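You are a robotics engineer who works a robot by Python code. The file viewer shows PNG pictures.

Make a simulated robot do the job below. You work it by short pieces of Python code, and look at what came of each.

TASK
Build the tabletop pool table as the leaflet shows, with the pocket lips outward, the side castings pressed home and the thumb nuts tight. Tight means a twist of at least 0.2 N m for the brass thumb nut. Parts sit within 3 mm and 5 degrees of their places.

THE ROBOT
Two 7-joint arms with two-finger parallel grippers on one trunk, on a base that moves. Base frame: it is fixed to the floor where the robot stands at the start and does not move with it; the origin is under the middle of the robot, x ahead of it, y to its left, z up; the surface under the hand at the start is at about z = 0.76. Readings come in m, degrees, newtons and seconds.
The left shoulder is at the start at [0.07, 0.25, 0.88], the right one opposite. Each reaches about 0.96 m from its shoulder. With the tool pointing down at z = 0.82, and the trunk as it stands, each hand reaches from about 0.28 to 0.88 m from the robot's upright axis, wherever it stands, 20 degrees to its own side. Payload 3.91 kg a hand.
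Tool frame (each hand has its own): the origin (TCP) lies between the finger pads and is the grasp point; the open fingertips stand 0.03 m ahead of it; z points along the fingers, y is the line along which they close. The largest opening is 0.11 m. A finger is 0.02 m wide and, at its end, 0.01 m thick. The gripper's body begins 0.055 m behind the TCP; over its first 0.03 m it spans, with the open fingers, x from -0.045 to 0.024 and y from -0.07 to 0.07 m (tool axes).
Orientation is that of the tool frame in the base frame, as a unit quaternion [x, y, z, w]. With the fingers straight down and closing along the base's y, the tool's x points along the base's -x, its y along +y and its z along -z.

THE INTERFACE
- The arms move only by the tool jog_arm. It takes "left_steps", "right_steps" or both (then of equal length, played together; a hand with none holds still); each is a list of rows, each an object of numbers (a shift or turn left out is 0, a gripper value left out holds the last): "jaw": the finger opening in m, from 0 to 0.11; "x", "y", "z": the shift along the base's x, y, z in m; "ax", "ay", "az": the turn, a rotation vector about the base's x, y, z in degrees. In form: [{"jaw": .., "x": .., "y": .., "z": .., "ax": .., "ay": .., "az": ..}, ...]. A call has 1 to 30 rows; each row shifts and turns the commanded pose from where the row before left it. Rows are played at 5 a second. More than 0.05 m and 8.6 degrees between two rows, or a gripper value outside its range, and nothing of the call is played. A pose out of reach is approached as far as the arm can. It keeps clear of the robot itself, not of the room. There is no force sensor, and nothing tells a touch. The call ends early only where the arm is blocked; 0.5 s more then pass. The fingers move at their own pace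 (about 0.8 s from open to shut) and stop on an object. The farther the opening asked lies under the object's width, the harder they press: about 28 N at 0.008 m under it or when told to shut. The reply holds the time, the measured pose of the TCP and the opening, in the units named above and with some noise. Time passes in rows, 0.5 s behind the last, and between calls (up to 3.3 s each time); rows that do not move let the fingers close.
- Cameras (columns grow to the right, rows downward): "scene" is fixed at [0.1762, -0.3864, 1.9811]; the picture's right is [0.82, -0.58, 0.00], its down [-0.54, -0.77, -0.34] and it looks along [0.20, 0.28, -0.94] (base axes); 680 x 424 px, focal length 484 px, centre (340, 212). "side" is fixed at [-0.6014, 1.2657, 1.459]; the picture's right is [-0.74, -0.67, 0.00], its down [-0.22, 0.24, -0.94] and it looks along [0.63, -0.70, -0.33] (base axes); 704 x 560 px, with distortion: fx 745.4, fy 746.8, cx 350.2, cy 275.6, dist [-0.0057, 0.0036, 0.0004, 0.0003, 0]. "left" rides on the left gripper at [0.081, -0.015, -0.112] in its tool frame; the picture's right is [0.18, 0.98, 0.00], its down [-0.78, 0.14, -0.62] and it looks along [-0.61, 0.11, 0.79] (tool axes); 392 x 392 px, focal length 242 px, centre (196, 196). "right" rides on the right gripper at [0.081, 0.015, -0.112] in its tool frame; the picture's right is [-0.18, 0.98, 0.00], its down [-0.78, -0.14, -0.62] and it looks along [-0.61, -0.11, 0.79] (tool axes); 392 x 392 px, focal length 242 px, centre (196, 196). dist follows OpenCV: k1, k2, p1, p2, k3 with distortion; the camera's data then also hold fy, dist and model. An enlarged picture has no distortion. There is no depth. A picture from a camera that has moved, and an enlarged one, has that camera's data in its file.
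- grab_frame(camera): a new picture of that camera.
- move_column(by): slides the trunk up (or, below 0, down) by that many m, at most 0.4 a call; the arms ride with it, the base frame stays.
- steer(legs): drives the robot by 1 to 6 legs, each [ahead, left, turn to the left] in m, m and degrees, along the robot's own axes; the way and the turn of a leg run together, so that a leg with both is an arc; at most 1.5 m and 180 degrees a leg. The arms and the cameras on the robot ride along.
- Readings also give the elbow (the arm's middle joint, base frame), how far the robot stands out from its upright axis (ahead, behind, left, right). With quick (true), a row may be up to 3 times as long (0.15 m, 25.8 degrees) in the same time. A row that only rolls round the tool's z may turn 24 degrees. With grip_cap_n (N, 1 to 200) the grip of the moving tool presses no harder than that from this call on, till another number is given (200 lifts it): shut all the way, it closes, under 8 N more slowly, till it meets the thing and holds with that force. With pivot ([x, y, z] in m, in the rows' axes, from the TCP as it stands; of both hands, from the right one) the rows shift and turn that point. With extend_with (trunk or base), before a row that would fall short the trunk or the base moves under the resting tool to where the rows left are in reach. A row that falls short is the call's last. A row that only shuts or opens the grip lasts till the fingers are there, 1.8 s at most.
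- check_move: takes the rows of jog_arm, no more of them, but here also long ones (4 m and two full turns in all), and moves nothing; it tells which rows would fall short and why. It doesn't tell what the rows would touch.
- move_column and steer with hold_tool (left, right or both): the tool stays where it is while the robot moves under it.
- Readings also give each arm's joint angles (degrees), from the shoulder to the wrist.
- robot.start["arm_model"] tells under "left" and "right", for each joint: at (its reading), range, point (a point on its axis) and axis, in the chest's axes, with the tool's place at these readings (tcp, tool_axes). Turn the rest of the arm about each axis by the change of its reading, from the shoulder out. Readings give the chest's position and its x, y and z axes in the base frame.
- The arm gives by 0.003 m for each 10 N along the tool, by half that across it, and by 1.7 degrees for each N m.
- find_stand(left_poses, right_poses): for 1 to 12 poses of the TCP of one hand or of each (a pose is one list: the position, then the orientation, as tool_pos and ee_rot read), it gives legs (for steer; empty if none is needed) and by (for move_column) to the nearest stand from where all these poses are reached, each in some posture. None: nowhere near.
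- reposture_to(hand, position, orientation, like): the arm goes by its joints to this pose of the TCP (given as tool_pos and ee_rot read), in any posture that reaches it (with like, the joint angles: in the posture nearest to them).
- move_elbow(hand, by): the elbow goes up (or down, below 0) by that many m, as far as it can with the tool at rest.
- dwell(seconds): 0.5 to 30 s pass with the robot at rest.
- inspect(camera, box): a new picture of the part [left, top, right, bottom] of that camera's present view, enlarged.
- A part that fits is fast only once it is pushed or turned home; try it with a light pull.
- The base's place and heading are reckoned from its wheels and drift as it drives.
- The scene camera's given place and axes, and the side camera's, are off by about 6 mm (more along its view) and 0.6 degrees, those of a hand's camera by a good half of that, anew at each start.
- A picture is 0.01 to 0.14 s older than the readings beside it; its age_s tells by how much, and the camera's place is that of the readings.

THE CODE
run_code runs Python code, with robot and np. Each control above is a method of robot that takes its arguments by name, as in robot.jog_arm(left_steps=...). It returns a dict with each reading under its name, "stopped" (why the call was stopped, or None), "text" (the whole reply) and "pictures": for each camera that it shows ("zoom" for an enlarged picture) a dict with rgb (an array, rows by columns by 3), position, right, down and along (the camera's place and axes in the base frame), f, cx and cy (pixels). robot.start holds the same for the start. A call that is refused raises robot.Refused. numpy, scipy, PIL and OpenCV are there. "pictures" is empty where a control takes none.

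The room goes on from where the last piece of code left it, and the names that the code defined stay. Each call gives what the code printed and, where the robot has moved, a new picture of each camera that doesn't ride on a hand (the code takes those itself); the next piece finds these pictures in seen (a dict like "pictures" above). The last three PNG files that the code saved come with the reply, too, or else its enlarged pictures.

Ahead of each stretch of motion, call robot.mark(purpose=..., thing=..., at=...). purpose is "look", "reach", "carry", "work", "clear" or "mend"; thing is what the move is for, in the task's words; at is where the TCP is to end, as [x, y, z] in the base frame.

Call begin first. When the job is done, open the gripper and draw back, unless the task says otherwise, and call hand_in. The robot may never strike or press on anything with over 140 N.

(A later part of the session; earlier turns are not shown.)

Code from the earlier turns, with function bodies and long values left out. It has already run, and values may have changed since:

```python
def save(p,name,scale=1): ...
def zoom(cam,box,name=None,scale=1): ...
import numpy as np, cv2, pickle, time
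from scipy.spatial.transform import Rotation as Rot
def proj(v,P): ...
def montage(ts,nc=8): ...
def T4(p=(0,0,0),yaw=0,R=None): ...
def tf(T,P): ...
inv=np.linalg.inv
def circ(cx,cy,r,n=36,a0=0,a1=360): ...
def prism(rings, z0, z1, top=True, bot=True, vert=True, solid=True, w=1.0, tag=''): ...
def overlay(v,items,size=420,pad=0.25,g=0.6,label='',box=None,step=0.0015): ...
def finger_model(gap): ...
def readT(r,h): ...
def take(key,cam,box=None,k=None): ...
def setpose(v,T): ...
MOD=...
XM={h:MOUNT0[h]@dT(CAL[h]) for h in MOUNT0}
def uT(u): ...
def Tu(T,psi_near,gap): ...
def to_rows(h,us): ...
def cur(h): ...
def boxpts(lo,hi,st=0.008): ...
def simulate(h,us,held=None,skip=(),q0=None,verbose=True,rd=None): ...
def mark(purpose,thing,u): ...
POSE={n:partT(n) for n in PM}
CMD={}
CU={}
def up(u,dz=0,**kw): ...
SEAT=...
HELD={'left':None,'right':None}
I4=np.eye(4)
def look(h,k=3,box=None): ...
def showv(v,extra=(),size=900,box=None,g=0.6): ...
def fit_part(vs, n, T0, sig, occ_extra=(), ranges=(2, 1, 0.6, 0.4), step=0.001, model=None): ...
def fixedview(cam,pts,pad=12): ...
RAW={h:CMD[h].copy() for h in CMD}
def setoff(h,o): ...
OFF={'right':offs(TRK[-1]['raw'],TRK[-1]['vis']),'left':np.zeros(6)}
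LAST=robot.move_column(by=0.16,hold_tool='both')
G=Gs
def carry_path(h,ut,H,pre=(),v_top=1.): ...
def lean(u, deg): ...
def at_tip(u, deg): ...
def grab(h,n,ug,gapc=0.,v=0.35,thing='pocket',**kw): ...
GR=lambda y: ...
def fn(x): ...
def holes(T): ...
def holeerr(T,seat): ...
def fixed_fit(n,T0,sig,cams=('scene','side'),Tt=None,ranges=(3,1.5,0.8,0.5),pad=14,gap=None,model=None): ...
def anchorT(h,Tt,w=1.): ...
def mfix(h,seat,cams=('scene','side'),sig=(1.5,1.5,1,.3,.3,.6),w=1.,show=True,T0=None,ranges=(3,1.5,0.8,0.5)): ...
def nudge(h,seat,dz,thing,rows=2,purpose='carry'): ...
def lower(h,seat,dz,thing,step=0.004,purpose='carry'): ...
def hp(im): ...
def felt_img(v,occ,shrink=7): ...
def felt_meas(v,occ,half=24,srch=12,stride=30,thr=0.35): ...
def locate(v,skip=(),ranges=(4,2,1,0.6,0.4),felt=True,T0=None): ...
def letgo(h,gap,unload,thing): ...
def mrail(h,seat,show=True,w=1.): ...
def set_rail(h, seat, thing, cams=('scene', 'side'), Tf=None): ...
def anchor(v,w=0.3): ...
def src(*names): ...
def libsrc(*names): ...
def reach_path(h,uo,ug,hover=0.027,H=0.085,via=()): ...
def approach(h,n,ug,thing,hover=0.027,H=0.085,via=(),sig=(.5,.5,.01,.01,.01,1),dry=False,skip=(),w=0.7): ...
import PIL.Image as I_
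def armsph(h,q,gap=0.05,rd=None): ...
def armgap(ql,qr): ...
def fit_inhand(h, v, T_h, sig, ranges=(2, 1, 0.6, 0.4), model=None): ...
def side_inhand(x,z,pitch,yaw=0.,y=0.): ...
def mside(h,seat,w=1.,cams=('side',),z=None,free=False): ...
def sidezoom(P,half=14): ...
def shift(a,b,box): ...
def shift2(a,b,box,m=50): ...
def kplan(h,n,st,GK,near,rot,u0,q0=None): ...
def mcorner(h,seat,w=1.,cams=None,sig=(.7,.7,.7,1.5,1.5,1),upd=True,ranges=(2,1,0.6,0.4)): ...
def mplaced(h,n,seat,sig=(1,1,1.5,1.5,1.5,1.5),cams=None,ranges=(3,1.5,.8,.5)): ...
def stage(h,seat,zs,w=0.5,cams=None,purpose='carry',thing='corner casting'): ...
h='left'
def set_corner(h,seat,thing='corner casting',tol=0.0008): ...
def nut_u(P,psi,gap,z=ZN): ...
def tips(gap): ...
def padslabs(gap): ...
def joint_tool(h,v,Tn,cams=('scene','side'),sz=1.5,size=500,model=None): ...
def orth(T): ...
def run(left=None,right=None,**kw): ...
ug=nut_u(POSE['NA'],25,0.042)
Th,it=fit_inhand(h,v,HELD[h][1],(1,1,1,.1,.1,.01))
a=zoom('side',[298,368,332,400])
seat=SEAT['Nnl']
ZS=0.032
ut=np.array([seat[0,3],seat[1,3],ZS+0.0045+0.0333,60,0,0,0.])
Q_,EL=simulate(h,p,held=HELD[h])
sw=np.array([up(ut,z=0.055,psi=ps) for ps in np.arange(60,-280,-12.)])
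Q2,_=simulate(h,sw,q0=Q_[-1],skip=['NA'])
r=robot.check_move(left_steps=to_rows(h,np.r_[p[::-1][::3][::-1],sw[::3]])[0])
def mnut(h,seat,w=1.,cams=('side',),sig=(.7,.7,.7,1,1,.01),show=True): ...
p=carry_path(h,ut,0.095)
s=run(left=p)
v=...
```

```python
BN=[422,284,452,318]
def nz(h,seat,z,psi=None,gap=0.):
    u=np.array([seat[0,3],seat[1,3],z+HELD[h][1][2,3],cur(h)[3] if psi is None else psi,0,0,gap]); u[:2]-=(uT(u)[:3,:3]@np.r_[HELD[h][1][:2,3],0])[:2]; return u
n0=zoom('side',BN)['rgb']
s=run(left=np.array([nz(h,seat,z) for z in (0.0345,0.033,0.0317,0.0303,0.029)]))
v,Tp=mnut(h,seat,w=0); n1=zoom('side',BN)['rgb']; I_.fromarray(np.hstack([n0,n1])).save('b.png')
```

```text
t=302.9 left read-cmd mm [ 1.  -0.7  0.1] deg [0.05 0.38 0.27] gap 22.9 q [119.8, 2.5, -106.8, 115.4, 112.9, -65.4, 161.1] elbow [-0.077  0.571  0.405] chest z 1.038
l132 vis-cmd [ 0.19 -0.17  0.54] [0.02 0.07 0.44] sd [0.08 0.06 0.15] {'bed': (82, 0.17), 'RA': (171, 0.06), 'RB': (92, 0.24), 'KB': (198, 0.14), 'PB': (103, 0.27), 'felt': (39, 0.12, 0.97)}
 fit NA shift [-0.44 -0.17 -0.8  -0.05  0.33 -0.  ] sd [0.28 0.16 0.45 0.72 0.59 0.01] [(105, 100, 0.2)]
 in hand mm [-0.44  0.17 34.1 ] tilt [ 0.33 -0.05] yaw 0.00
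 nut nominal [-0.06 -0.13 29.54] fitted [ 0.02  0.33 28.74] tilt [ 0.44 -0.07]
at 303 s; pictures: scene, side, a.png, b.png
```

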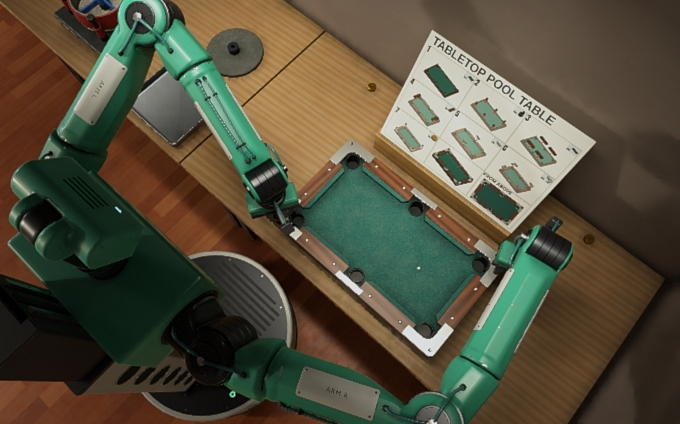

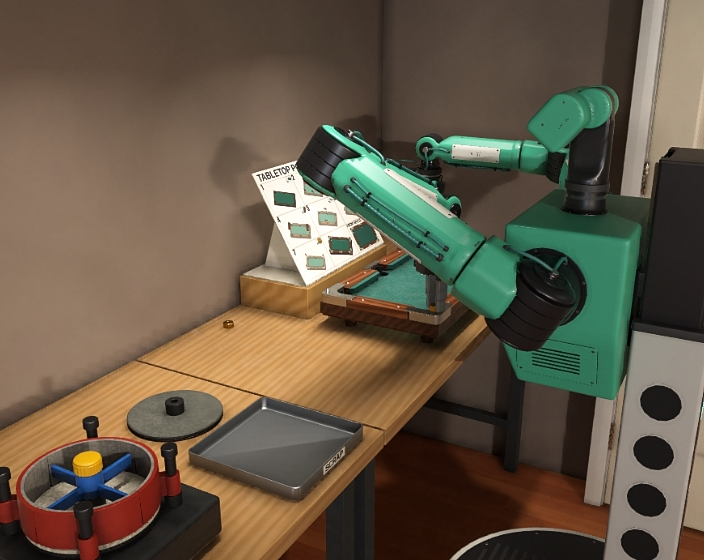

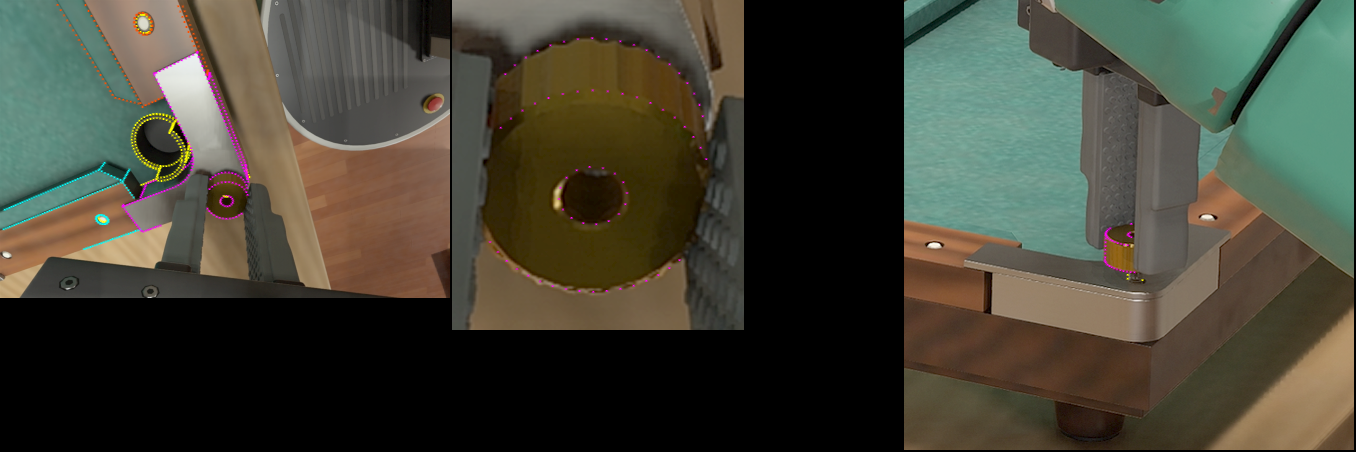

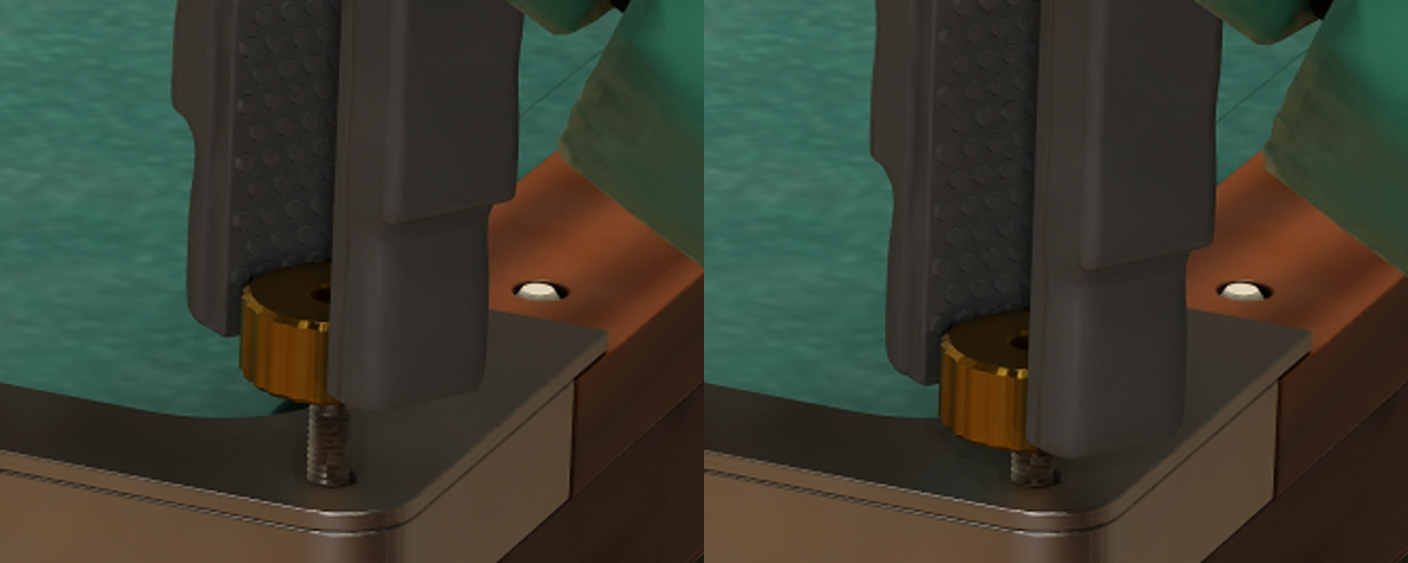

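```python
for zs in ((0.0277,0.026),(0.0245,0.023),(0.0217,0.0205)):
    s=run(left=np.array([nz(h,seat,z) for z in zs])); v,Tp=mnut(h,seat,w=0)
    if Tp[2,3]-zs[-1]>0.0018: break
n2=zoom('side',BN)['rgb']; I_.fromarray(np.hstack([n1,n2])).save('b.png')
```

```text
t=303.6 left read-cmd mm [ 0.7 -1.  -0.6] deg [0.05 0.38 0.27] gap 22.9 q [119.5, 2.4, -107.1, 115.5, 112.5, -65.1, 161.3] elbow [-0.075  0.569  0.403] chest z 1.038
l133 vis-cmd [-0.45  0.16 -0.05] [0.04 0.1  0.43] sd [0.07 0.05 0.15] {'bed': (81, 0.15), 'RA': (165, 0.06), 'RB': (86, 0.27), 'KB': (200, 0.13), 'PB': (95, 0.25), 'felt': (35, 0.13, 0.97)}
 fit NA shift [ 0.59 -0.33 -0.29 -0.32 -0.97 -0.  ] sd [0.27 0.14 0.41 0.7  0.61 0.01] [(106, 96, 0.15)]
 in hand mm [ 0.59  0.33 33.59] tilt [-0.97 -0.32] yaw -0.00
 nut nominal [-0.7   0.22 25.96] fitted [-1.29 -0.1  25.67] tilt [ 0.43 -0.1 ]
t=304.3 left read-cmd mm [ 0.7 -1.   2.4] deg [0.05 0.38 0.27] gap 22.9 q [119.5, 2.4, -107.1, 115.4, 112.5, -65.1, 161.3] elbow [-0.075  0.569  0.403] chest z 1.038
l134 vis-cmd [-0.43  0.13  2.95] [0.05 0.12 0.44] sd [0.07 0.05 0.15] {'bed': (83, 0.15), 'RA': (165, 0.07), 'RB': (85, 0.25), 'KB': (200, 0.14), 'PB': (95, 0.27), 'felt': (35, 0.12, 0.97)}
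 fit NA shift [ 0.57 -0.34 -0.3  -0.29 -0.92 -0.  ] sd [0.28 0.14 0.41 0.69 0.6  0.01] [(106, 97, 0.15)]
 in hand mm [ 0.57  0.34 33.6 ] tilt [-0.92 -0.29] yaw -0.00
 nut nominal [-0.69  0.2  25.95] fitted [-1.28 -0.09 25.65] tilt [ 0.44 -0.12]
at 304 s; pictures: scene, side, a.png, b.png
```

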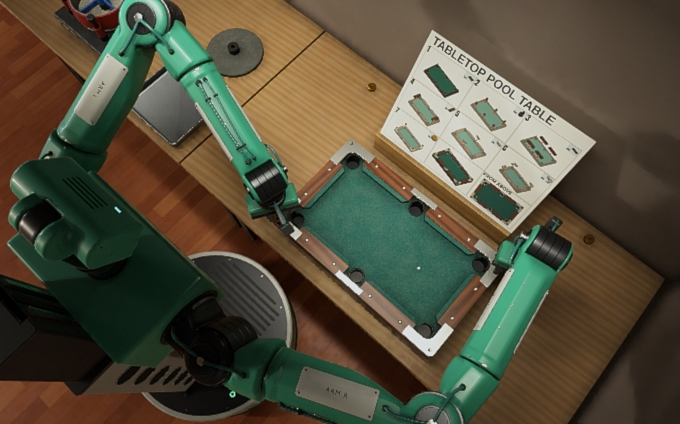

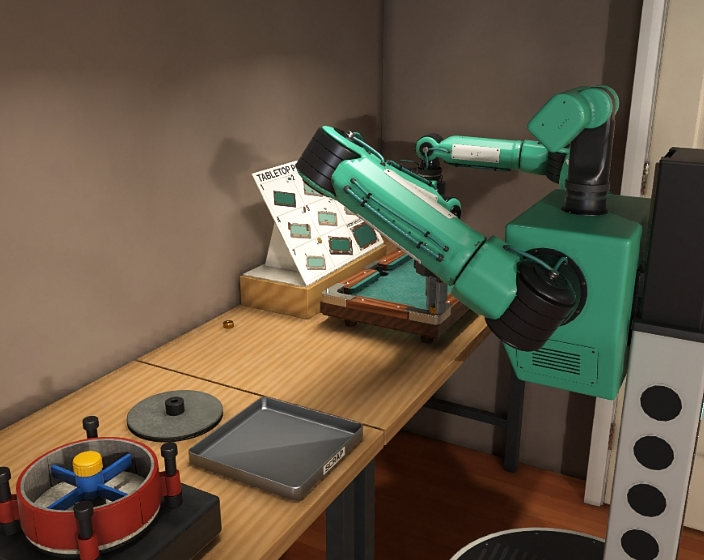

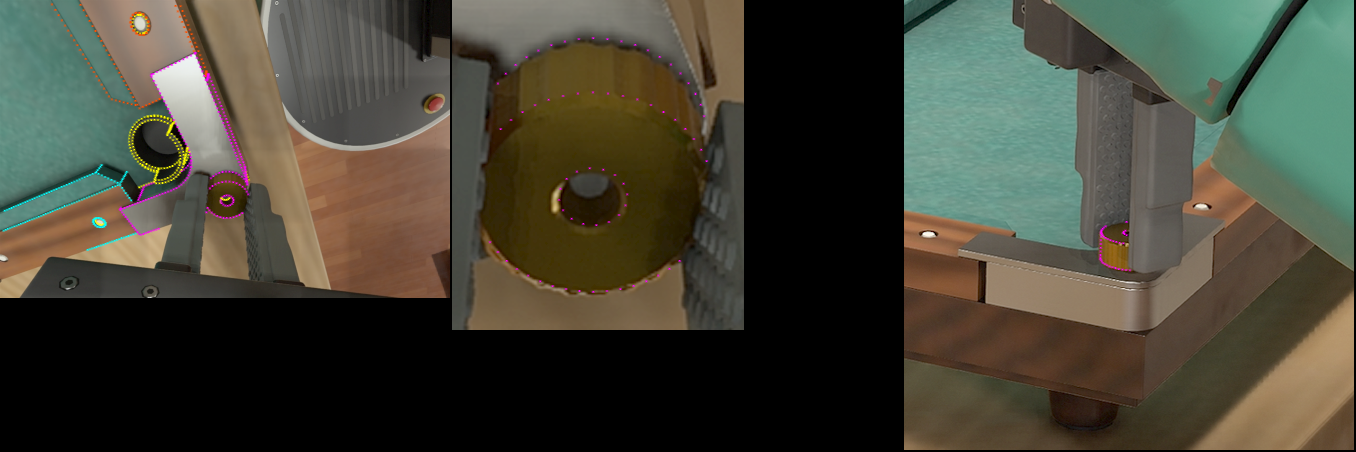

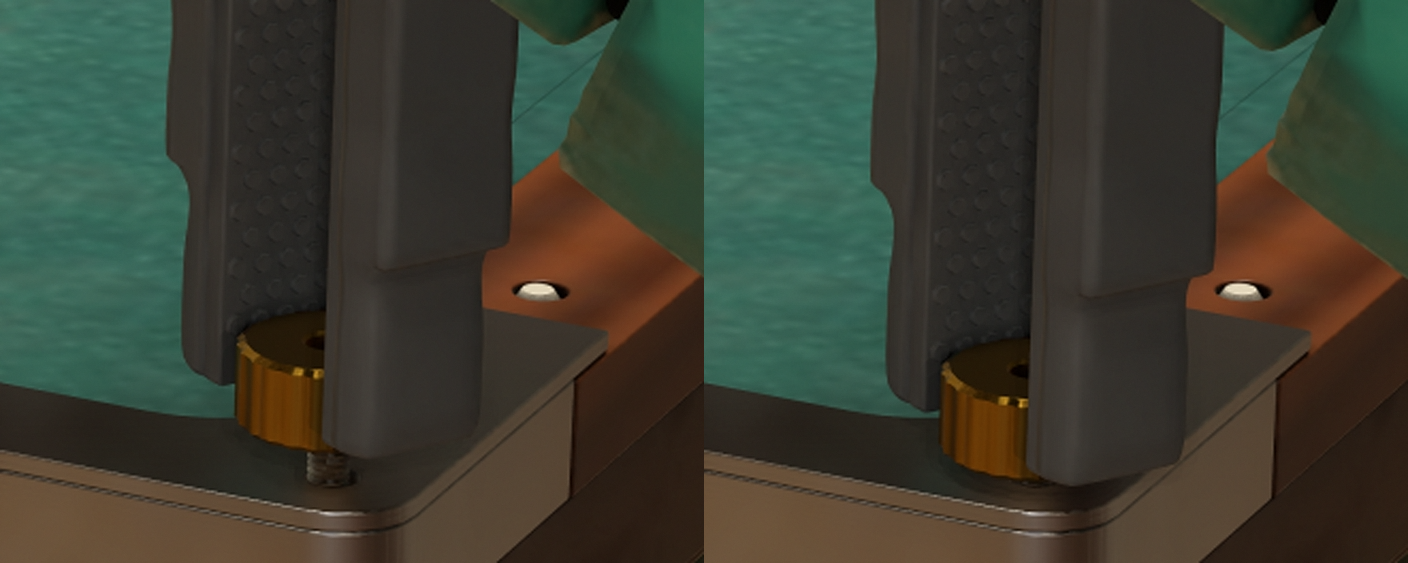

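```python
def rollrows(h,deg,gap,top=23.5):
    n=int(np.ceil(abs(deg)/top))+1; w=np.r_[0.5,np.ones(n-2),0.5] if n>2 else np.ones(n); a=deg*w/w.sum()
    return [dict(roll=float(x),jaw=gap) for x in a]
def play(h,items,**kw):
    # items: dicts with roll (deg about the tool's z, clockwise from above), d (shift in the bed frame), jaw
    global LAST
    for k0 in range(0,len(items),30):
        rows=[]; Rw=RAW[h].copy(); tot=0
        for it in items[k0:k0+30]:
            w=Rw[:3,2]*it.get('roll',0.); d=G[:3,:3].T@np.array(it.get('d',[0,0,0.])); tot+=it.get('roll',0.)
            rows.append(dict(x=float(d[0]),y=float(d[1]),z=float(d[2]),ax=float(w[0]),ay=float(w[1]),az=float(w[2]),jaw=float(it['jaw'])))
            Rw=T4(Rw[:3,3]+d,R=Rot.from_rotvec(w,degrees=True).as_matrix()@Rw[:3,:3])
        LAST=robot.jog_arm(**{h+'_steps':rows},**kw); RAW[h]=orth(Rw); CU[h][3]-=tot; CU[h][6]=rows[-1]['jaw']; setoff(h,OFF[h])
        if LAST['stopped']: print('STOPPED',LAST['stopped']); print(LAST['text']); break
    um=Tu(G@readT(LAST,h),CU[h][3],LAST[h+'_finger_gap']); d=um-CU[h]
    print('t=%.1f'%LAST['time_s'],h,'psi %.1f'%CU[h][3],'read-cmd mm',(d[:3]*1000).round(1),'deg',d[3:6].round(2),'gap %.1f'%(um[6]*1000),'q',LAST[h+'_joint angles'],'elbow',tf(G,LAST[h+'_elbow']).round(3),[l[-16:] for l in LAST['text'].split('\n') if 'allow' in l])
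    return LAST['stopped']
print([l for l in LAST['text'].split('\n') if 'allow' in l])
mark('work','thumb nut',nz(h,seat,0.0215))
s=play(h,rollrows(h,325,0.))
v,Tp=mnut(h,seat,w=0); n3=zoom('side',BN)['rgb']; I_.fromarray(np.hstack([n2,n3])).save('b.png')
```

```text
["left joints allow a turn about the tool's z of: [340.0, -40.0]"]
t=307.7 left psi -267.2 read-cmd mm [ 0.7 -1.7  1.2] deg [0.18 0.57 0.02] gap 22.7 q [96.5, 5.4, -88.7, 115.6, 96.6, -89.5, -156.8] elbow [-0.029  0.593  0.256] [': [10.0, -360.0]']
l135 vis-cmd [-0.27 -0.17  1.86] [0.42 0.19 0.18] sd [0.09 0.08 0.16] {'bed': (73, 0.2), 'RA': (143, 0.09), 'RB': (45, 0.14), 'KB': (166, 0.16), 'PB': (143, 0.21), 'felt': (11, 0.13, 0.91)}
 fit NA shift [ 0.08  0.17  0.08  0.1  -0.26  0.  ] sd [0.29 0.15 0.43 0.68 0.57 0.01] [(103, 95, 0.15)]
 in hand mm [ 0.08 -0.17 33.22] tilt [-0.26  0.1 ] yaw 0.00
 nut nominal [-0.38 -0.05 24.86] fitted [-0.21 -0.12 24.93] tilt [ 0.18 -0.19]
at 308 s; pictures: scene, side, a.png, b.png
```

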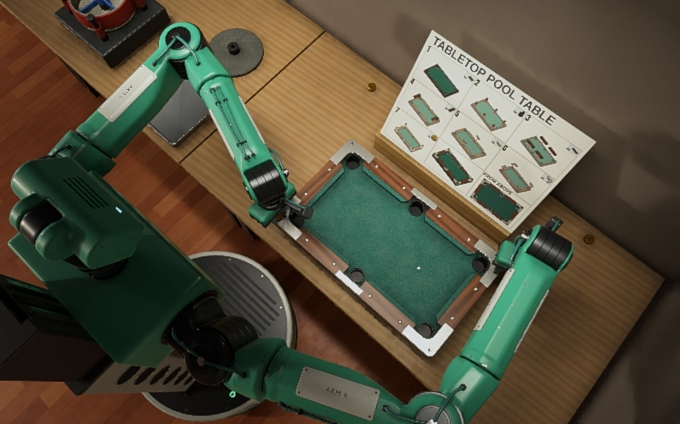

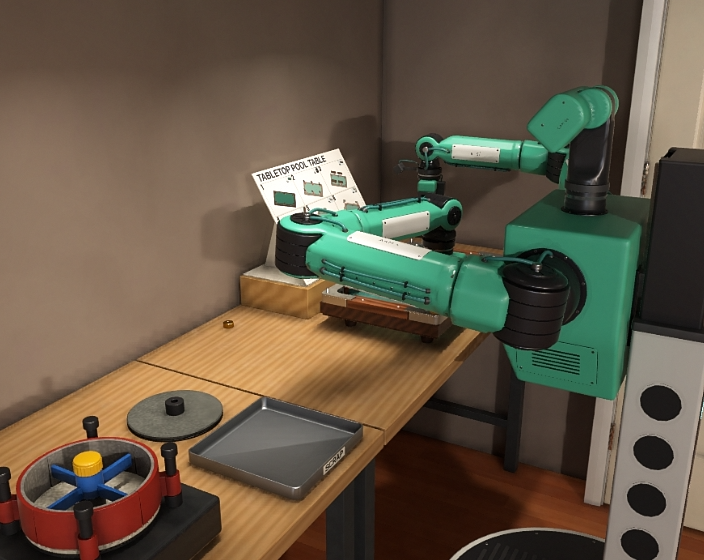

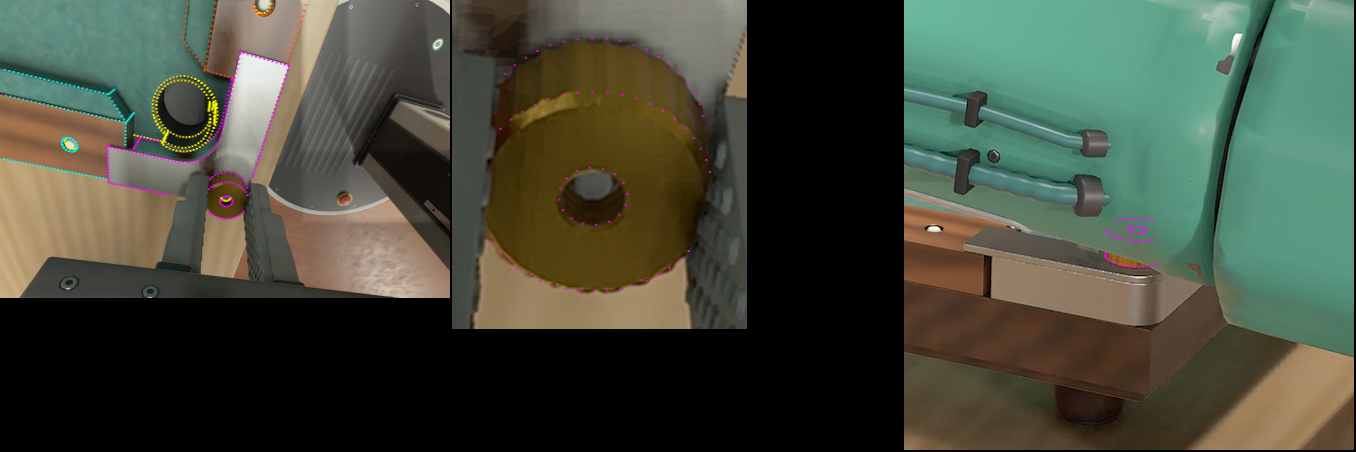

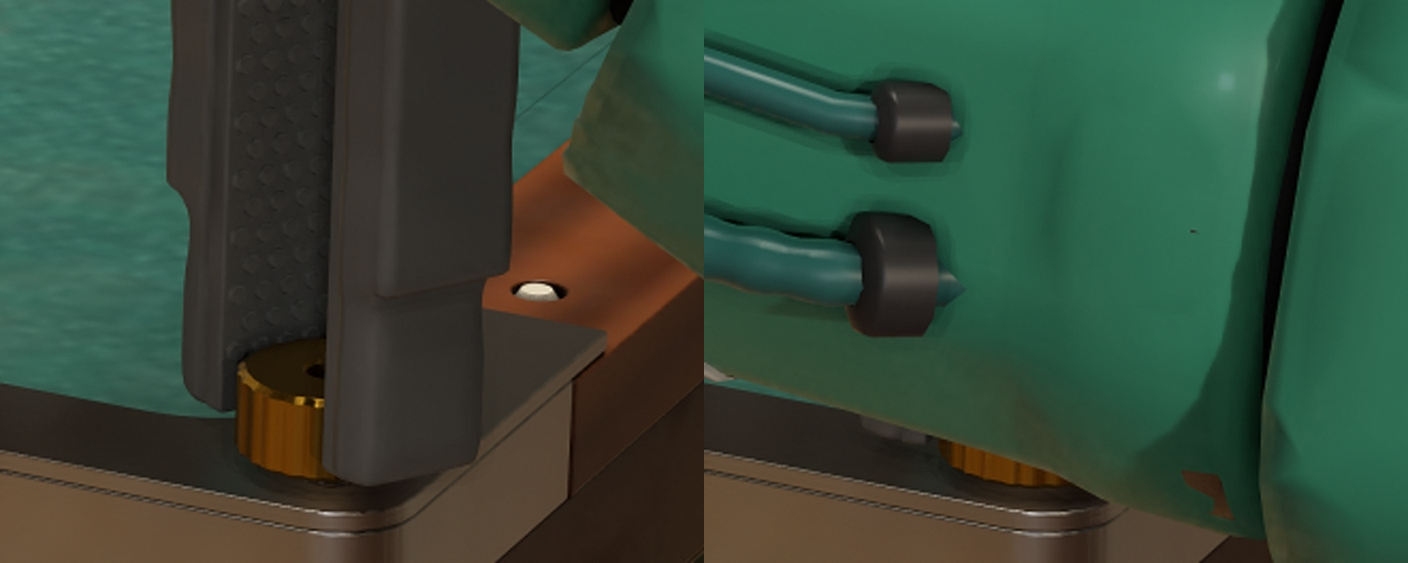

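```python
def nutpose(h,seat,v,z0,sz=3):
    # the nut on its stud: only the height is unknown
    T0=T4([seat[0,3],seat[1,3],z0]); T,it=fit_part([v],HELD[h][0],T0,(.25,.25,sz,.01,.01,.01)); return T,it
def stroke(h,seat,back,fwd,dz=0.,gap=0.033):
    mark('work','thumb nut',nz(h,seat,0.0215))
    s=play(h,[dict(jaw=gap)]+rollrows(h,-back,gap)+([dict(jaw=gap,d=[0,0,dz])] if dz else []))
    if s: return s
    return play(h,[dict(jaw=0.)]+rollrows(h,fwd,0.))
mark('work','thumb nut',nz(h,seat,0.0215))
s=play(h,[dict(jaw=0.033)]+rollrows(h,-328,0.033))
v=look(h); Tt=locate(v); T,it=nutpose(h,seat,v,0.0247); print('nut z',T[2,3]*1000,'in hand',(inv(Tt)@T)[:3,3]*1000)
n4=zoom('side',BN)['rgb']; I_.fromarray(np.hstack([n2,n4])).save('b.png'); save(showv(v,it,size=500),'a.png')
```

```text
t=311.6 left psi 60.8 read-cmd mm [ 2.2 -0.7 -0.3] deg [0.16 0.21 0.08] gap 32.7 q [119.1, 2.5, -107.1, 115.7, 111.6, -64.9, 165.0] elbow [-0.076  0.571  0.401] [': [340.0, -40.0]']
l136 vis-cmd [ 0.43 -0.13  0.56] [ 0.31 -0.07  0.32] sd [0.07 0.06 0.15] {'bed': (83, 0.14), 'RA': (158, 0.05), 'RB': (98, 0.23), 'KB': (190, 0.23), 'PB': (107, 0.2), 'felt': (32, 0.12, 0.97)}
 fit NA shift [-0.35 -0.03 -0.14 -0.   -0.    0.  ] sd [0.07 0.18 0.32 0.01 0.01 0.01] [(160, 151, 0.19)]
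nut z 24.55695473311002 in hand [ 0.1668  0.5963 32.3118]
at 312 s; pictures: scene, side, b.png, a.png
```

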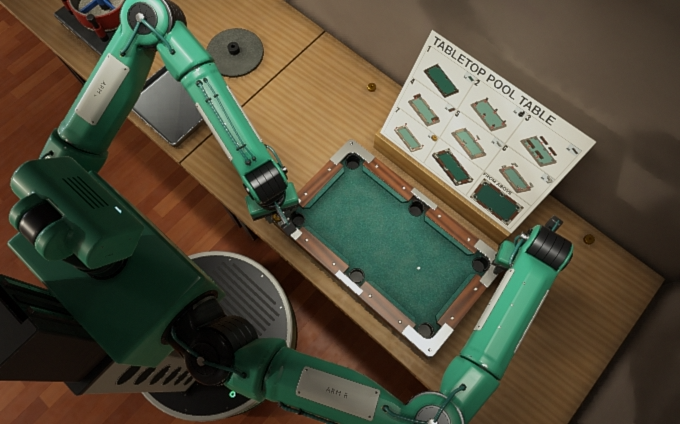

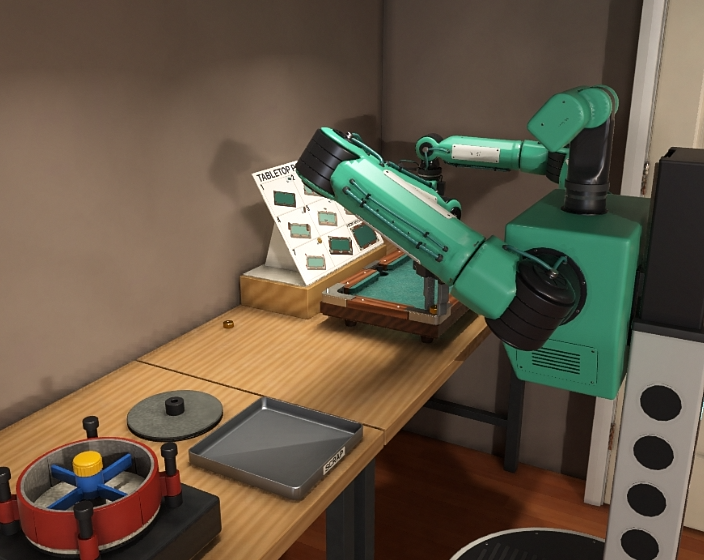

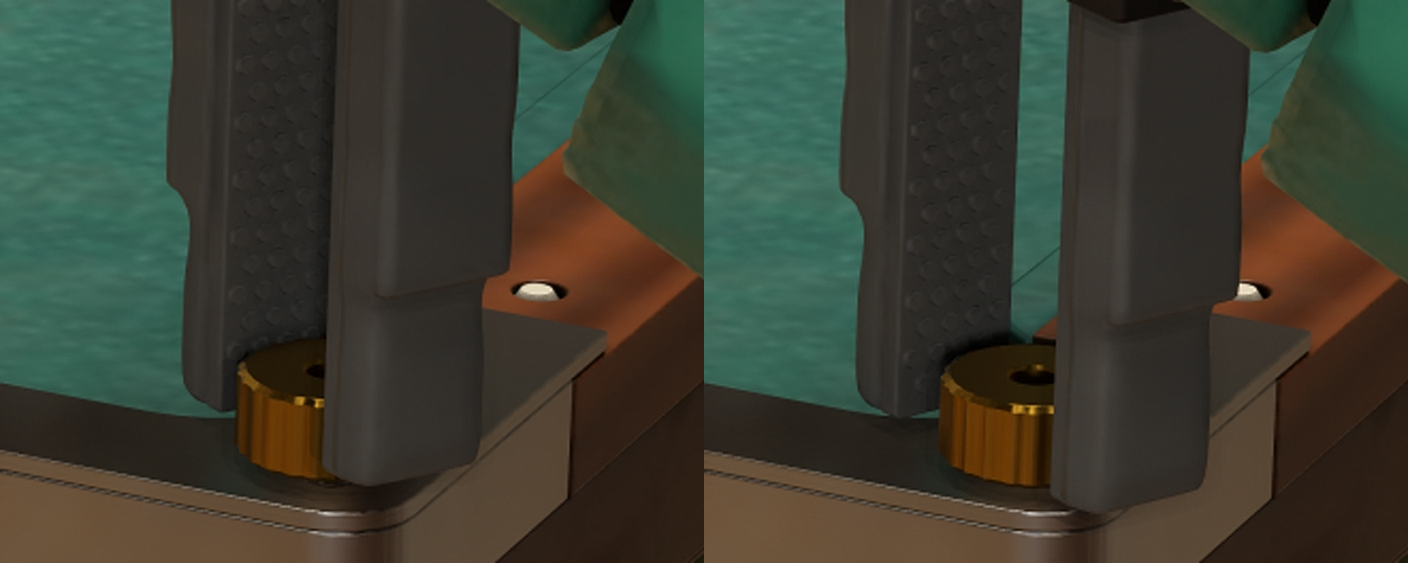

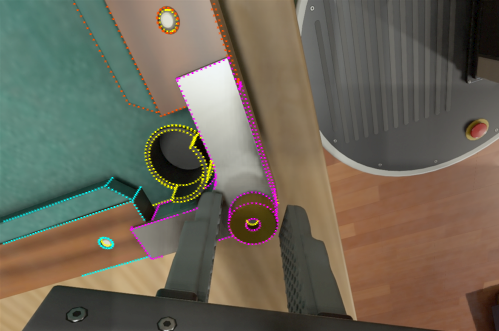

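```python
def nutside(seat,z0,cams=('side',),Tt=None,gap=0.033,n='NA'):
    T0=T4([seat[0,3],seat[1,3],z0]); pts=tf(T0,boxpts([-.02,-.02,-.005],[.02,.02,.018],0.05)); vs=[fixedview(c,pts,1) for c in cams]
    for w_ in vs: w_['mask'][:]=True
    T,it=fit_part(vs,n,T0,(.4,.4,2,.01,.01,.01),occ_extra=[] if Tt is None else [(finger_model(gap),Tt)]); return T,it,vs
T,_,_=nutside(seat,0.0245,Tt=Tt); print('side z',T[2,3]*1000)
ns=[n4]
s=play(h,[dict(jaw=0.)]+rollrows(h,328,0.)); 
if not s: s=play(h,[dict(jaw=0.033)]+rollrows(h,-328,0.033))
v=look(h); Tt=locate(v); T,it=nutpose(h,seat,v,0.0234); print('nut z',T[2,3]*1000,'in hand',(inv(Tt)@T)[:3,3]*1000); T,_,_=nutside(seat,0.0234,Tt=Tt); print('side z',T[2,3]*1000); ns.append(zoom('side',BN)['rgb'])
if not s and T[2,3]<0.0240:
    s=play(h,[dict(jaw=0.)]+rollrows(h,328,0.)); 
    v=look(h); Tt=locate(v); T,it=nutpose(h,seat,v,0.0223); print('nut z',T[2,3]*1000,'in hand',(inv(Tt)@T)[:3,3]*1000); ns.append(zoom('side',BN)['rgb'])
I_.fromarray(np.hstack([x[250:563,150:550] for x in ns])).save('b.png'); save(showv(v,it,size=500),'a.png')
```

```text
fit NA shift [-0.02 -0.02 -0.03  0.    0.    0.  ] sd [0.19 0.37 0.19 0.01 0.01 0.01] [(90, 90, 0.27)]
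side z 24.46982759138582
t=315.4 left psi -267.2 read-cmd mm [ 1.  -0.7 -0.3] deg [ 0.27  0.48 -0.06] gap 22.5 q [96.0, 5.4, -88.6, 115.6, 96.2, -89.7, -156.8] elbow [-0.028  0.591  0.249] [': [10.0, -360.0]']
t=319.3 left psi 60.8 read-cmd mm [ 1.  -2.1 -1.2] deg [0.16 0.33 0.38] gap 32.3 q [118.8, 2.4, -106.8, 115.5, 111.8, -65.6, 164.9] elbow [-0.075  0.57   0.397] [': [340.0, -40.0]']
l137 vis-cmd [ 0.43 -0.35  0.37] [0.27 0.21 0.59] sd [0.07 0.06 0.14] {'bed': (82, 0.14), 'RA': (153, 0.06), 'RB': (101, 0.18), 'KB': (194, 0.21), 'PB': (107, 0.19), 'felt': (32, 0.13, 0.97)}
 fit NA shift [-0.22  0.03  0.58  0.   -0.    0.  ] sd [0.07 0.18 0.32 0.01 0.01 0.01] [(160, 150, 0.17)]
nut z 23.981676460281765 in hand [-0.0741  0.3983 32.6939]
 fit NA shift [ 0.02 -0.01  0.13  0.    0.    0.  ] sd [0.19 0.37 0.19 0.01 0.01 0.01] [(91, 91, 0.28)]
side z 23.52731847285298
t=323.4 left psi -267.2 read-cmd mm [ 0.5 -1.8 -1.7] deg [ 0.11  0.32 -0.04] gap 22.9 q [95.5, 5.5, -88.7, 115.8, 95.6, -89.5, -156.8] elbow [-0.027  0.592  0.252] [': [10.0, -360.0]']
l138 vis-cmd [-0.28 -0.15 -0.41] [0.27 0.09 0.09] sd [0.09 0.07 0.15] {'bed': (79, 0.18), 'RA': (140, 0.08), 'RB': (48, 0.11), 'KB': (167, 0.21), 'PB': (145, 0.17), 'felt': (11, 0.18, 0.91)}
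 fit NA shift [-0.11  0.09  0.32  0.    0.   -0.  ] sd [0.09 0.2  0.33 0.01 0.01 0.01] [(105, 100, 0.13)]
nut z 22.616543246006625 in hand [-0.1812 -0.2258 33.2703]
at 323 s; pictures: scene, side, b.png, a.png
```

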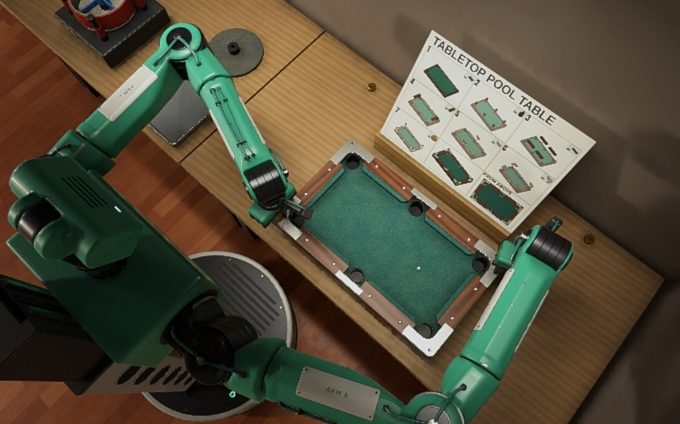

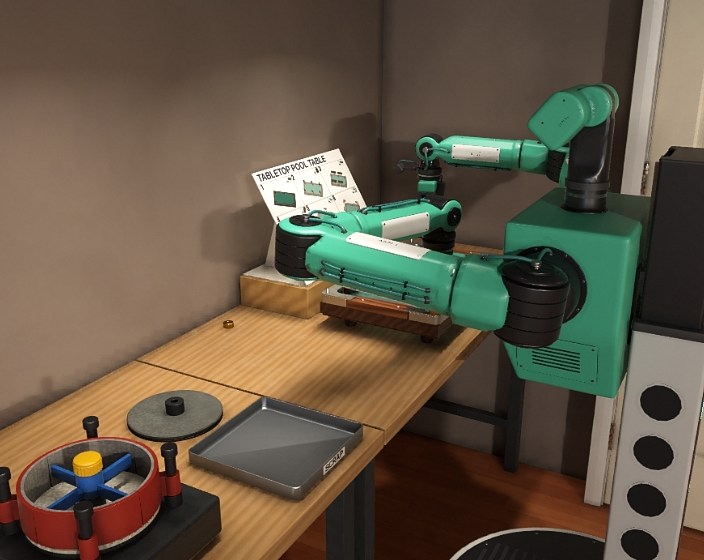

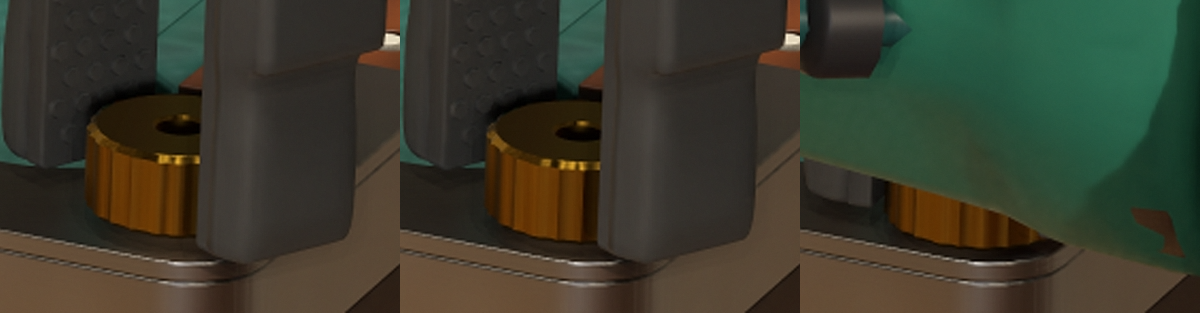

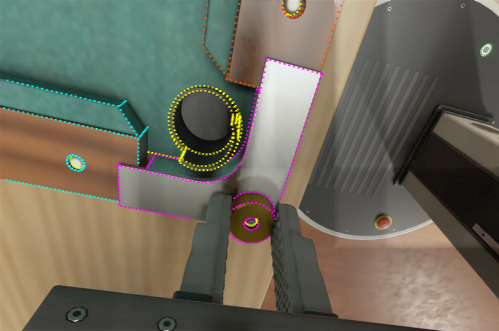

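```python
def back(h,deg,dz=0.,gap=0.033,d=(0,0)):
    it=[dict(jaw=gap)]
    if dz or any(d): it+=[dict(jaw=gap,roll=-8.,d=[*d,dz])]+rollrows(h,-(deg-8),gap)
    else: it+=rollrows(h,-deg,gap)
    return play(h,it)
s=back(h,328,-0.0012)
T,_,_=nutside(seat,0.0226,Tt=G@CMD[h]); print('side z',T[2,3]*1000); ns=[zoom('side',BN)['rgb']]
if not s: s=play(h,[dict(jaw=0.)]+rollrows(h,328,0.))
if not s: s=back(h,328)
v=look(h); Tt=locate(v); T,it=nutpose(h,seat,v,0.0217); print('nut z',T[2,3]*1000,'in hand',(inv(Tt)@T)[:3,3]*1000); T,_,_=nutside(seat,0.0217,Tt=Tt); print('side z',T[2,3]*1000); ns.append(zoom('side',BN)['rgb'])
I_.fromarray(np.hstack([x[250:563,150:550] for x in ns])).save('b.png'); save(zoom('left',[160,150,240,230]),'a.png')
```

```text
t=327.5 left psi 60.8 read-cmd mm [ 1.1 -2.2 -0.8] deg [ 0.32  0.4  -0.34] gap 32.7 q [117.5, 2.5, -106.0, 115.7, 109.9, -66.7, 166.2] elbow [-0.072  0.57   0.39 ] [': [340.0, -40.0]']
 fit NA shift [-0.1  -0.06  0.2   0.    0.    0.  ] sd [0.19 0.37 0.19 0.01 0.01 0.01] [(91, 91, 0.26)]
side z 22.802995761969996
t=331.3 left psi -267.2 read-cmd mm [ 1.2 -1.1 -1.4] deg [ 0.59  0.65 -0.07] gap 22.4 q [95.3, 5.4, -88.7, 115.7, 95.5, -89.9, -156.3] elbow [-0.032  0.589  0.247] [': [10.0, -360.0]']
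t=335.2 left psi 60.8 read-cmd mm [1.3 0.  0.3] deg [0.32 0.47 0.07] gap 32.6 q [117.1, 2.7, -105.8, 115.5, 110.2, -66.9, 165.9] elbow [-0.068  0.571  0.384] [': [340.0, -40.0]']
l139 vis-cmd [ 0.4  -0.74  0.3 ] [0.33 0.23 0.43] sd [0.07 0.05 0.15] {'bed': (86, 0.15), 'RA': (153, 0.07), 'RB': (102, 0.17), 'KB': (183, 0.22), 'PB': (112, 0.19), 'felt': (32, 0.13, 0.96)}
 fit NA shift [-0.09 -0.03  0.31  0.   -0.    0.  ] sd [0.08 0.18 0.3  0.01 0.01 0.01] [(160, 155, 0.15)]
nut z 22.012405907489775 in hand [-0.3863  0.4906 33.3884]
 fit NA shift [ 0.21  0.11 -0.42 -0.   -0.    0.  ] sd [0.18 0.37 0.18 0.01 0.01 0.01] [(95, 94, 0.17)]
side z 21.284710551038234
at 335 s; pictures: scene, side, b.png, a.png
```

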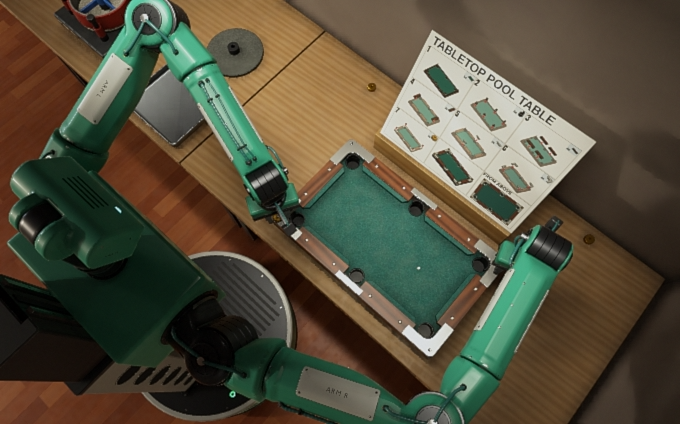

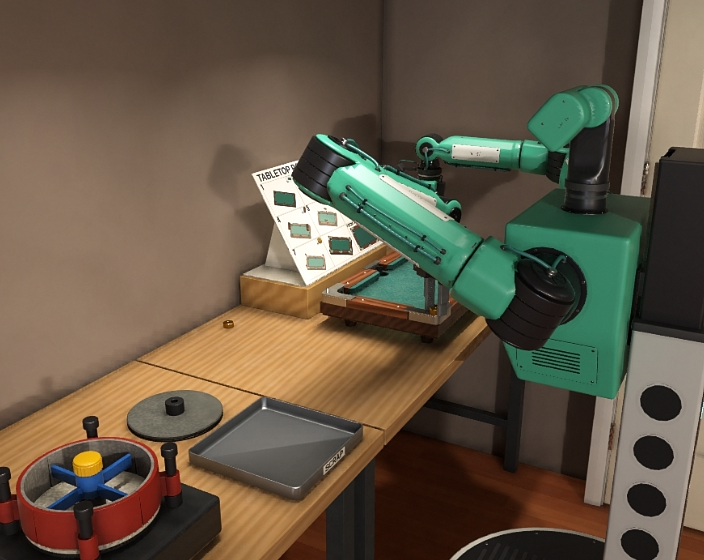

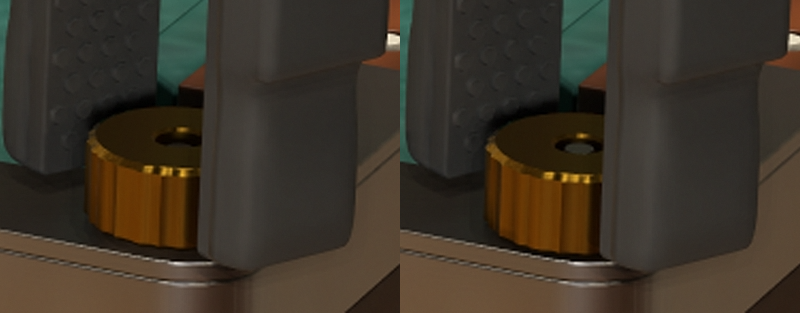

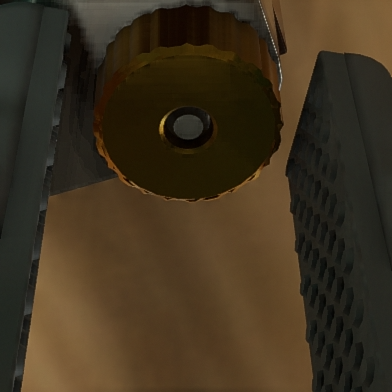

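```python
from scipy.ndimage import map_coordinates, gaussian_filter1d
def nutview(h,k=4):
    # sharp close-up of the nut between the fingers, posed like the last located view
    return take('nz_'+h,h,box=[160,135,240,215],k=k)
def unwrap(w,T,rs,z,th):
    P=np.stack([np.outer(rs,np.cos(th)),np.outer(rs,np.sin(th)),np.broadcast_to(np.reshape(z,(-1,1)),(len(rs),len(th)))],-1).reshape(-1,3); u=proj(w,tf(T,P))
    im=w['rgb'].astype(float); return np.stack([map_coordinates(im[...,c],[u[:,1],u[:,0]],order=1,mode='nearest') for c in range(3)],-1).reshape(len(rs),len(th),3)
def flutes(h,v,T):
    w=nutview(h); setpose(w,v['Tt']@XM[h]); c=w['pos']-T[:3,3]; a0=np.arctan2(c[1],c[0]); th=a0+np.radians(np.arange(-180,180,0.5))
    top=unwrap(w,T,np.linspace(.010,.0145,46),np.full(46,.0115),th); bot=unwrap(w,T,np.linspace(.010,.0145,46),np.full(46,.0008),th); wall=unwrap(w,T,np.full(40,.0123),np.linspace(.011,.001,40),th)
    return dict(th=th,top=top,bot=bot,wall=wall,w=w)
Tn=T4([seat[0,3]-.0001,seat[1,3],0.0220]); f0=flutes(h,v,Tn)
im=np.vstack([f0['top'],f0['wall'],f0['bot']]); im=(255*(im/255)**0.6).astype(np.uint8); I_.fromarray(im).resize((1440,396),I_.BICUBIC).save('a.png'); save(f0['w'],'b.png')
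```

```text
at 335 s; pictures: a.png, b.png
```

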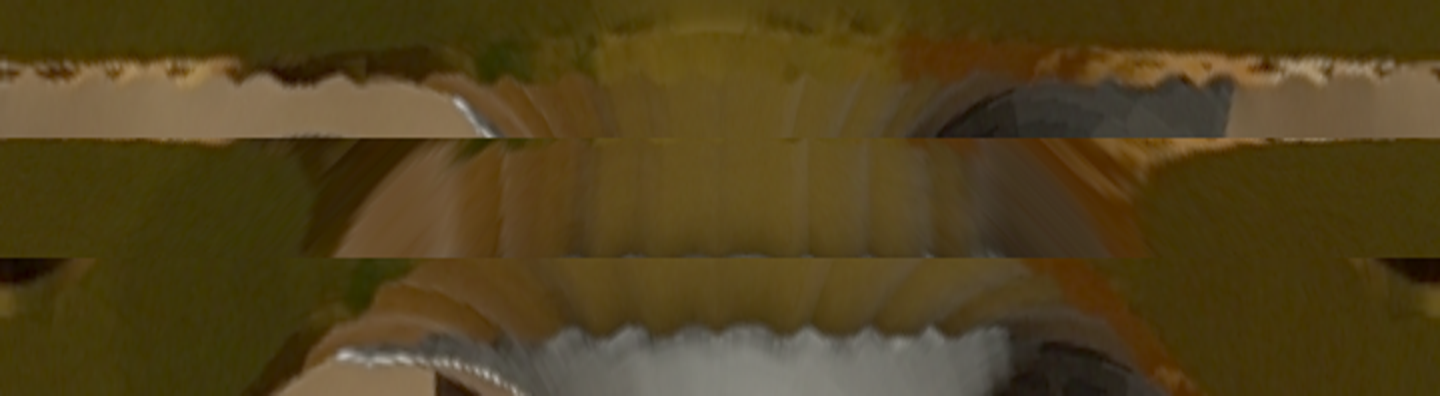

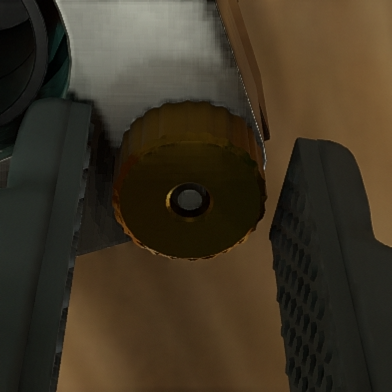

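```python
def phase(h,seat,z=0.0218,v=None):
    if v is None: v=look(h); locate(v)
    T,it=nutpose(h,seat,v,z,sz=1); T=T4(T[:3,3]); f=flutes(h,v,T); th=f['th']; rel=np.arange(-180,180,0.5); out=[]
    for key,sel in (('bot',np.abs(rel)<=45),('top',np.abs(rel)>=135)):
        a=f[key][14:34]; br=(a[...,2]+2)/(a[...,0]+a[...,1]+4); s_=br.mean(0)
        if key=='top': s_=np.roll(s_,360); t_=np.roll(th,360); sel=np.abs(rel)<=45
        else: t_=th
        x=(s_-gaussian_filter1d(s_,15))[sel]*np.hanning(sel.sum())**0.5; c=(x*np.exp(24j*t_[sel])).sum(); out.append((round(np.degrees(np.angle(c))/24%15,1),round(abs(c)/np.abs(x).sum(),2)))
    ps=Tu(v['Tt'],CU[h][3],0)[3]; print('   >>> hand psi %.1f'%ps,'flute phase',out,'nut z %.2f'%(T[2,3]*1e3),'gap',LAST[h+'_finger_gap']); f['ph']=out; f['psi']=ps; f['T']=T; return f
import io,contextlib
def qphase(*a,**k):
    b=io.StringIO()
    with contextlib.redirect_stdout(b): f=phase(*a,**k)
    print(b.getvalue().strip().split('\n')[-1]); return f
fs=[qphase(h,seat)]
mark('work','thumb nut',nz(h,seat,0.0215))
s=play(h,[dict(jaw=0.)]+rollrows(h,142,0.)); fs.append(qphase(h,seat))
s=play(h,rollrows(h,22,0.)); fs.append(qphase(h,seat))
def strip(fs,name='a.png'):
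    im=np.vstack([np.hstack([f['bot'][:,240:480],np.roll(f['top'],360,1)[:,240:480]]) for f in fs]); im=(255*(im/255)**0.6).astype(np.uint8); I_.fromarray(im).resize((im.shape[1]*2,im.shape[0]*2),I_.BICUBIC).save(name)
strip(fs); save(zoom('side',BN),'b.png')
```

```text
>>> hand psi 61.1 flute phase [(np.float64(5.2), np.float64(0.72)), (np.float64(6.6), np.float64(0.28))] nut z 21.98 gap 0.0326
t=337.7 left psi -81.2 read-cmd mm [ 0.9  1.  -0. ] deg [ 0.6   0.64 -0.2 ] gap 22.5 q [104.6, 5.0, -95.7, 115.7, 101.2, -80.6, 28.3] elbow [-0.041  0.587  0.307] [' [200.0, -180.0]']
   >>> hand psi -80.7 flute phase [(np.float64(13.7), np.float64(0.66)), (np.float64(13.0), np.float64(0.59))] nut z 20.12 gap 0.0225
t=338.5 left psi -103.2 read-cmd mm [ 0.6 -2.5 -1.1] deg [0.17 0.61 0.1 ] gap 22.8 q [102.6, 5.0, -94.1, 115.4, 100.3, -82.5, 6.1] elbow [-0.037  0.585  0.296] [' [180.0, -200.0]']
   >>> hand psi -103.0 flute phase [(np.float64(10.9), np.float64(0.68)), (np.float64(8.7), np.float64(0.67))] nut z 20.58 gap 0.0228
at 339 s; pictures: scene, side, a.png, b.png
```

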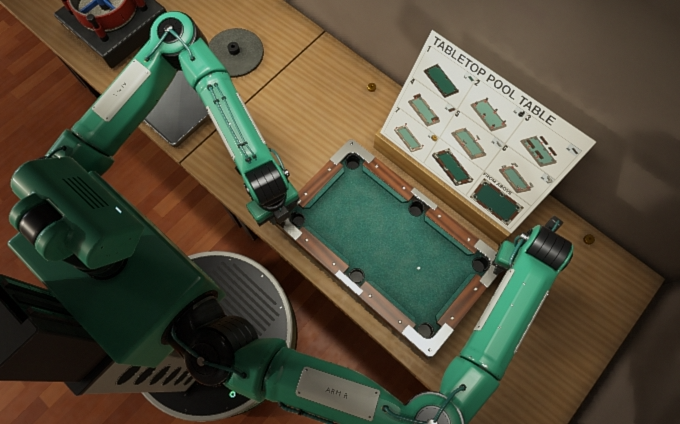

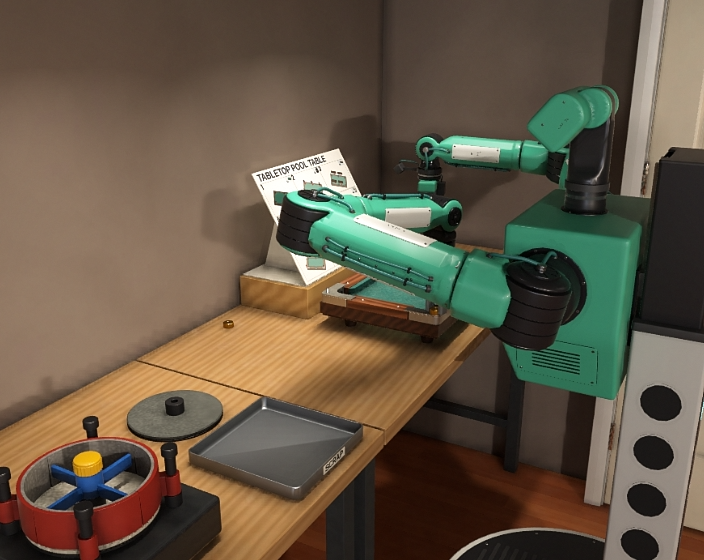

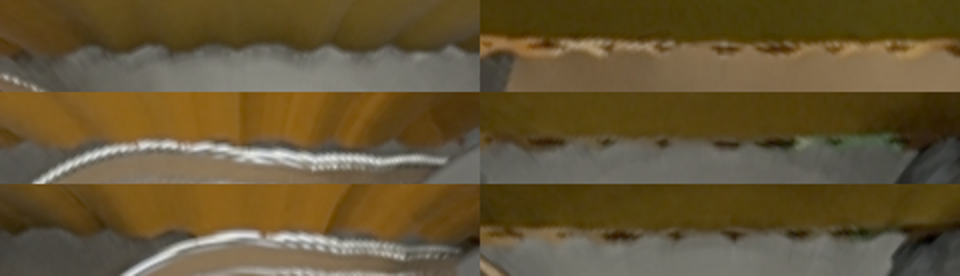

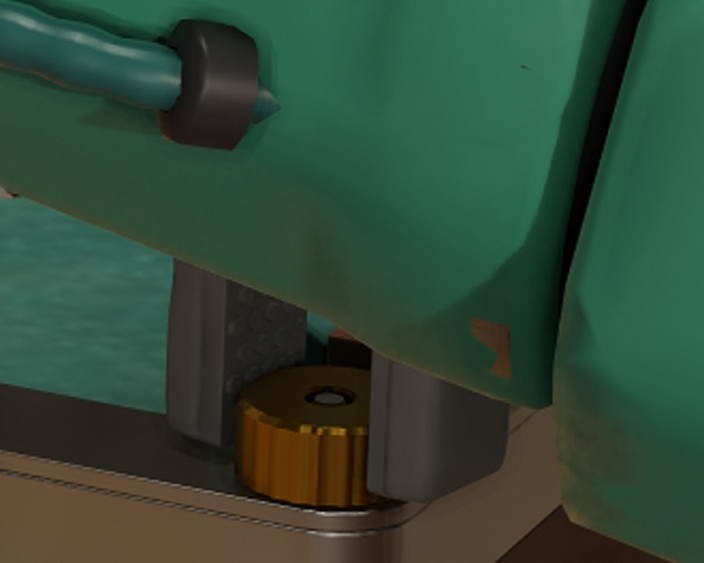

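```python
BN2=[426,298,446,316]
m0=zoom('side',BN2)['rgb']
s=play(h,rollrows(h,22,0.)); fs.append(qphase(h,seat)); m1=zoom('side',BN2)['rgb']
strip(fs); I_.fromarray(np.vstack([m0[200:500],m1[200:500]])).save('b.png')
```

```text
t=339.4 left psi -125.2 read-cmd mm [ 2.1  0.1 -0.4] deg [0.57 0.43 0.15] gap 23.3 q [102.0, 5.5, -93.4, 115.6, 100.1, -83.1, -15.5] elbow [-0.037  0.594  0.289] [' [150.0, -220.0]']
   >>> hand psi -124.6 flute phase [(np.float64(7.8), np.float64(0.7)), (np.float64(5.0), np.float64(0.56))] nut z 20.88 gap 0.0233
at 339 s; pictures: scene, side, a.png, b.png
```

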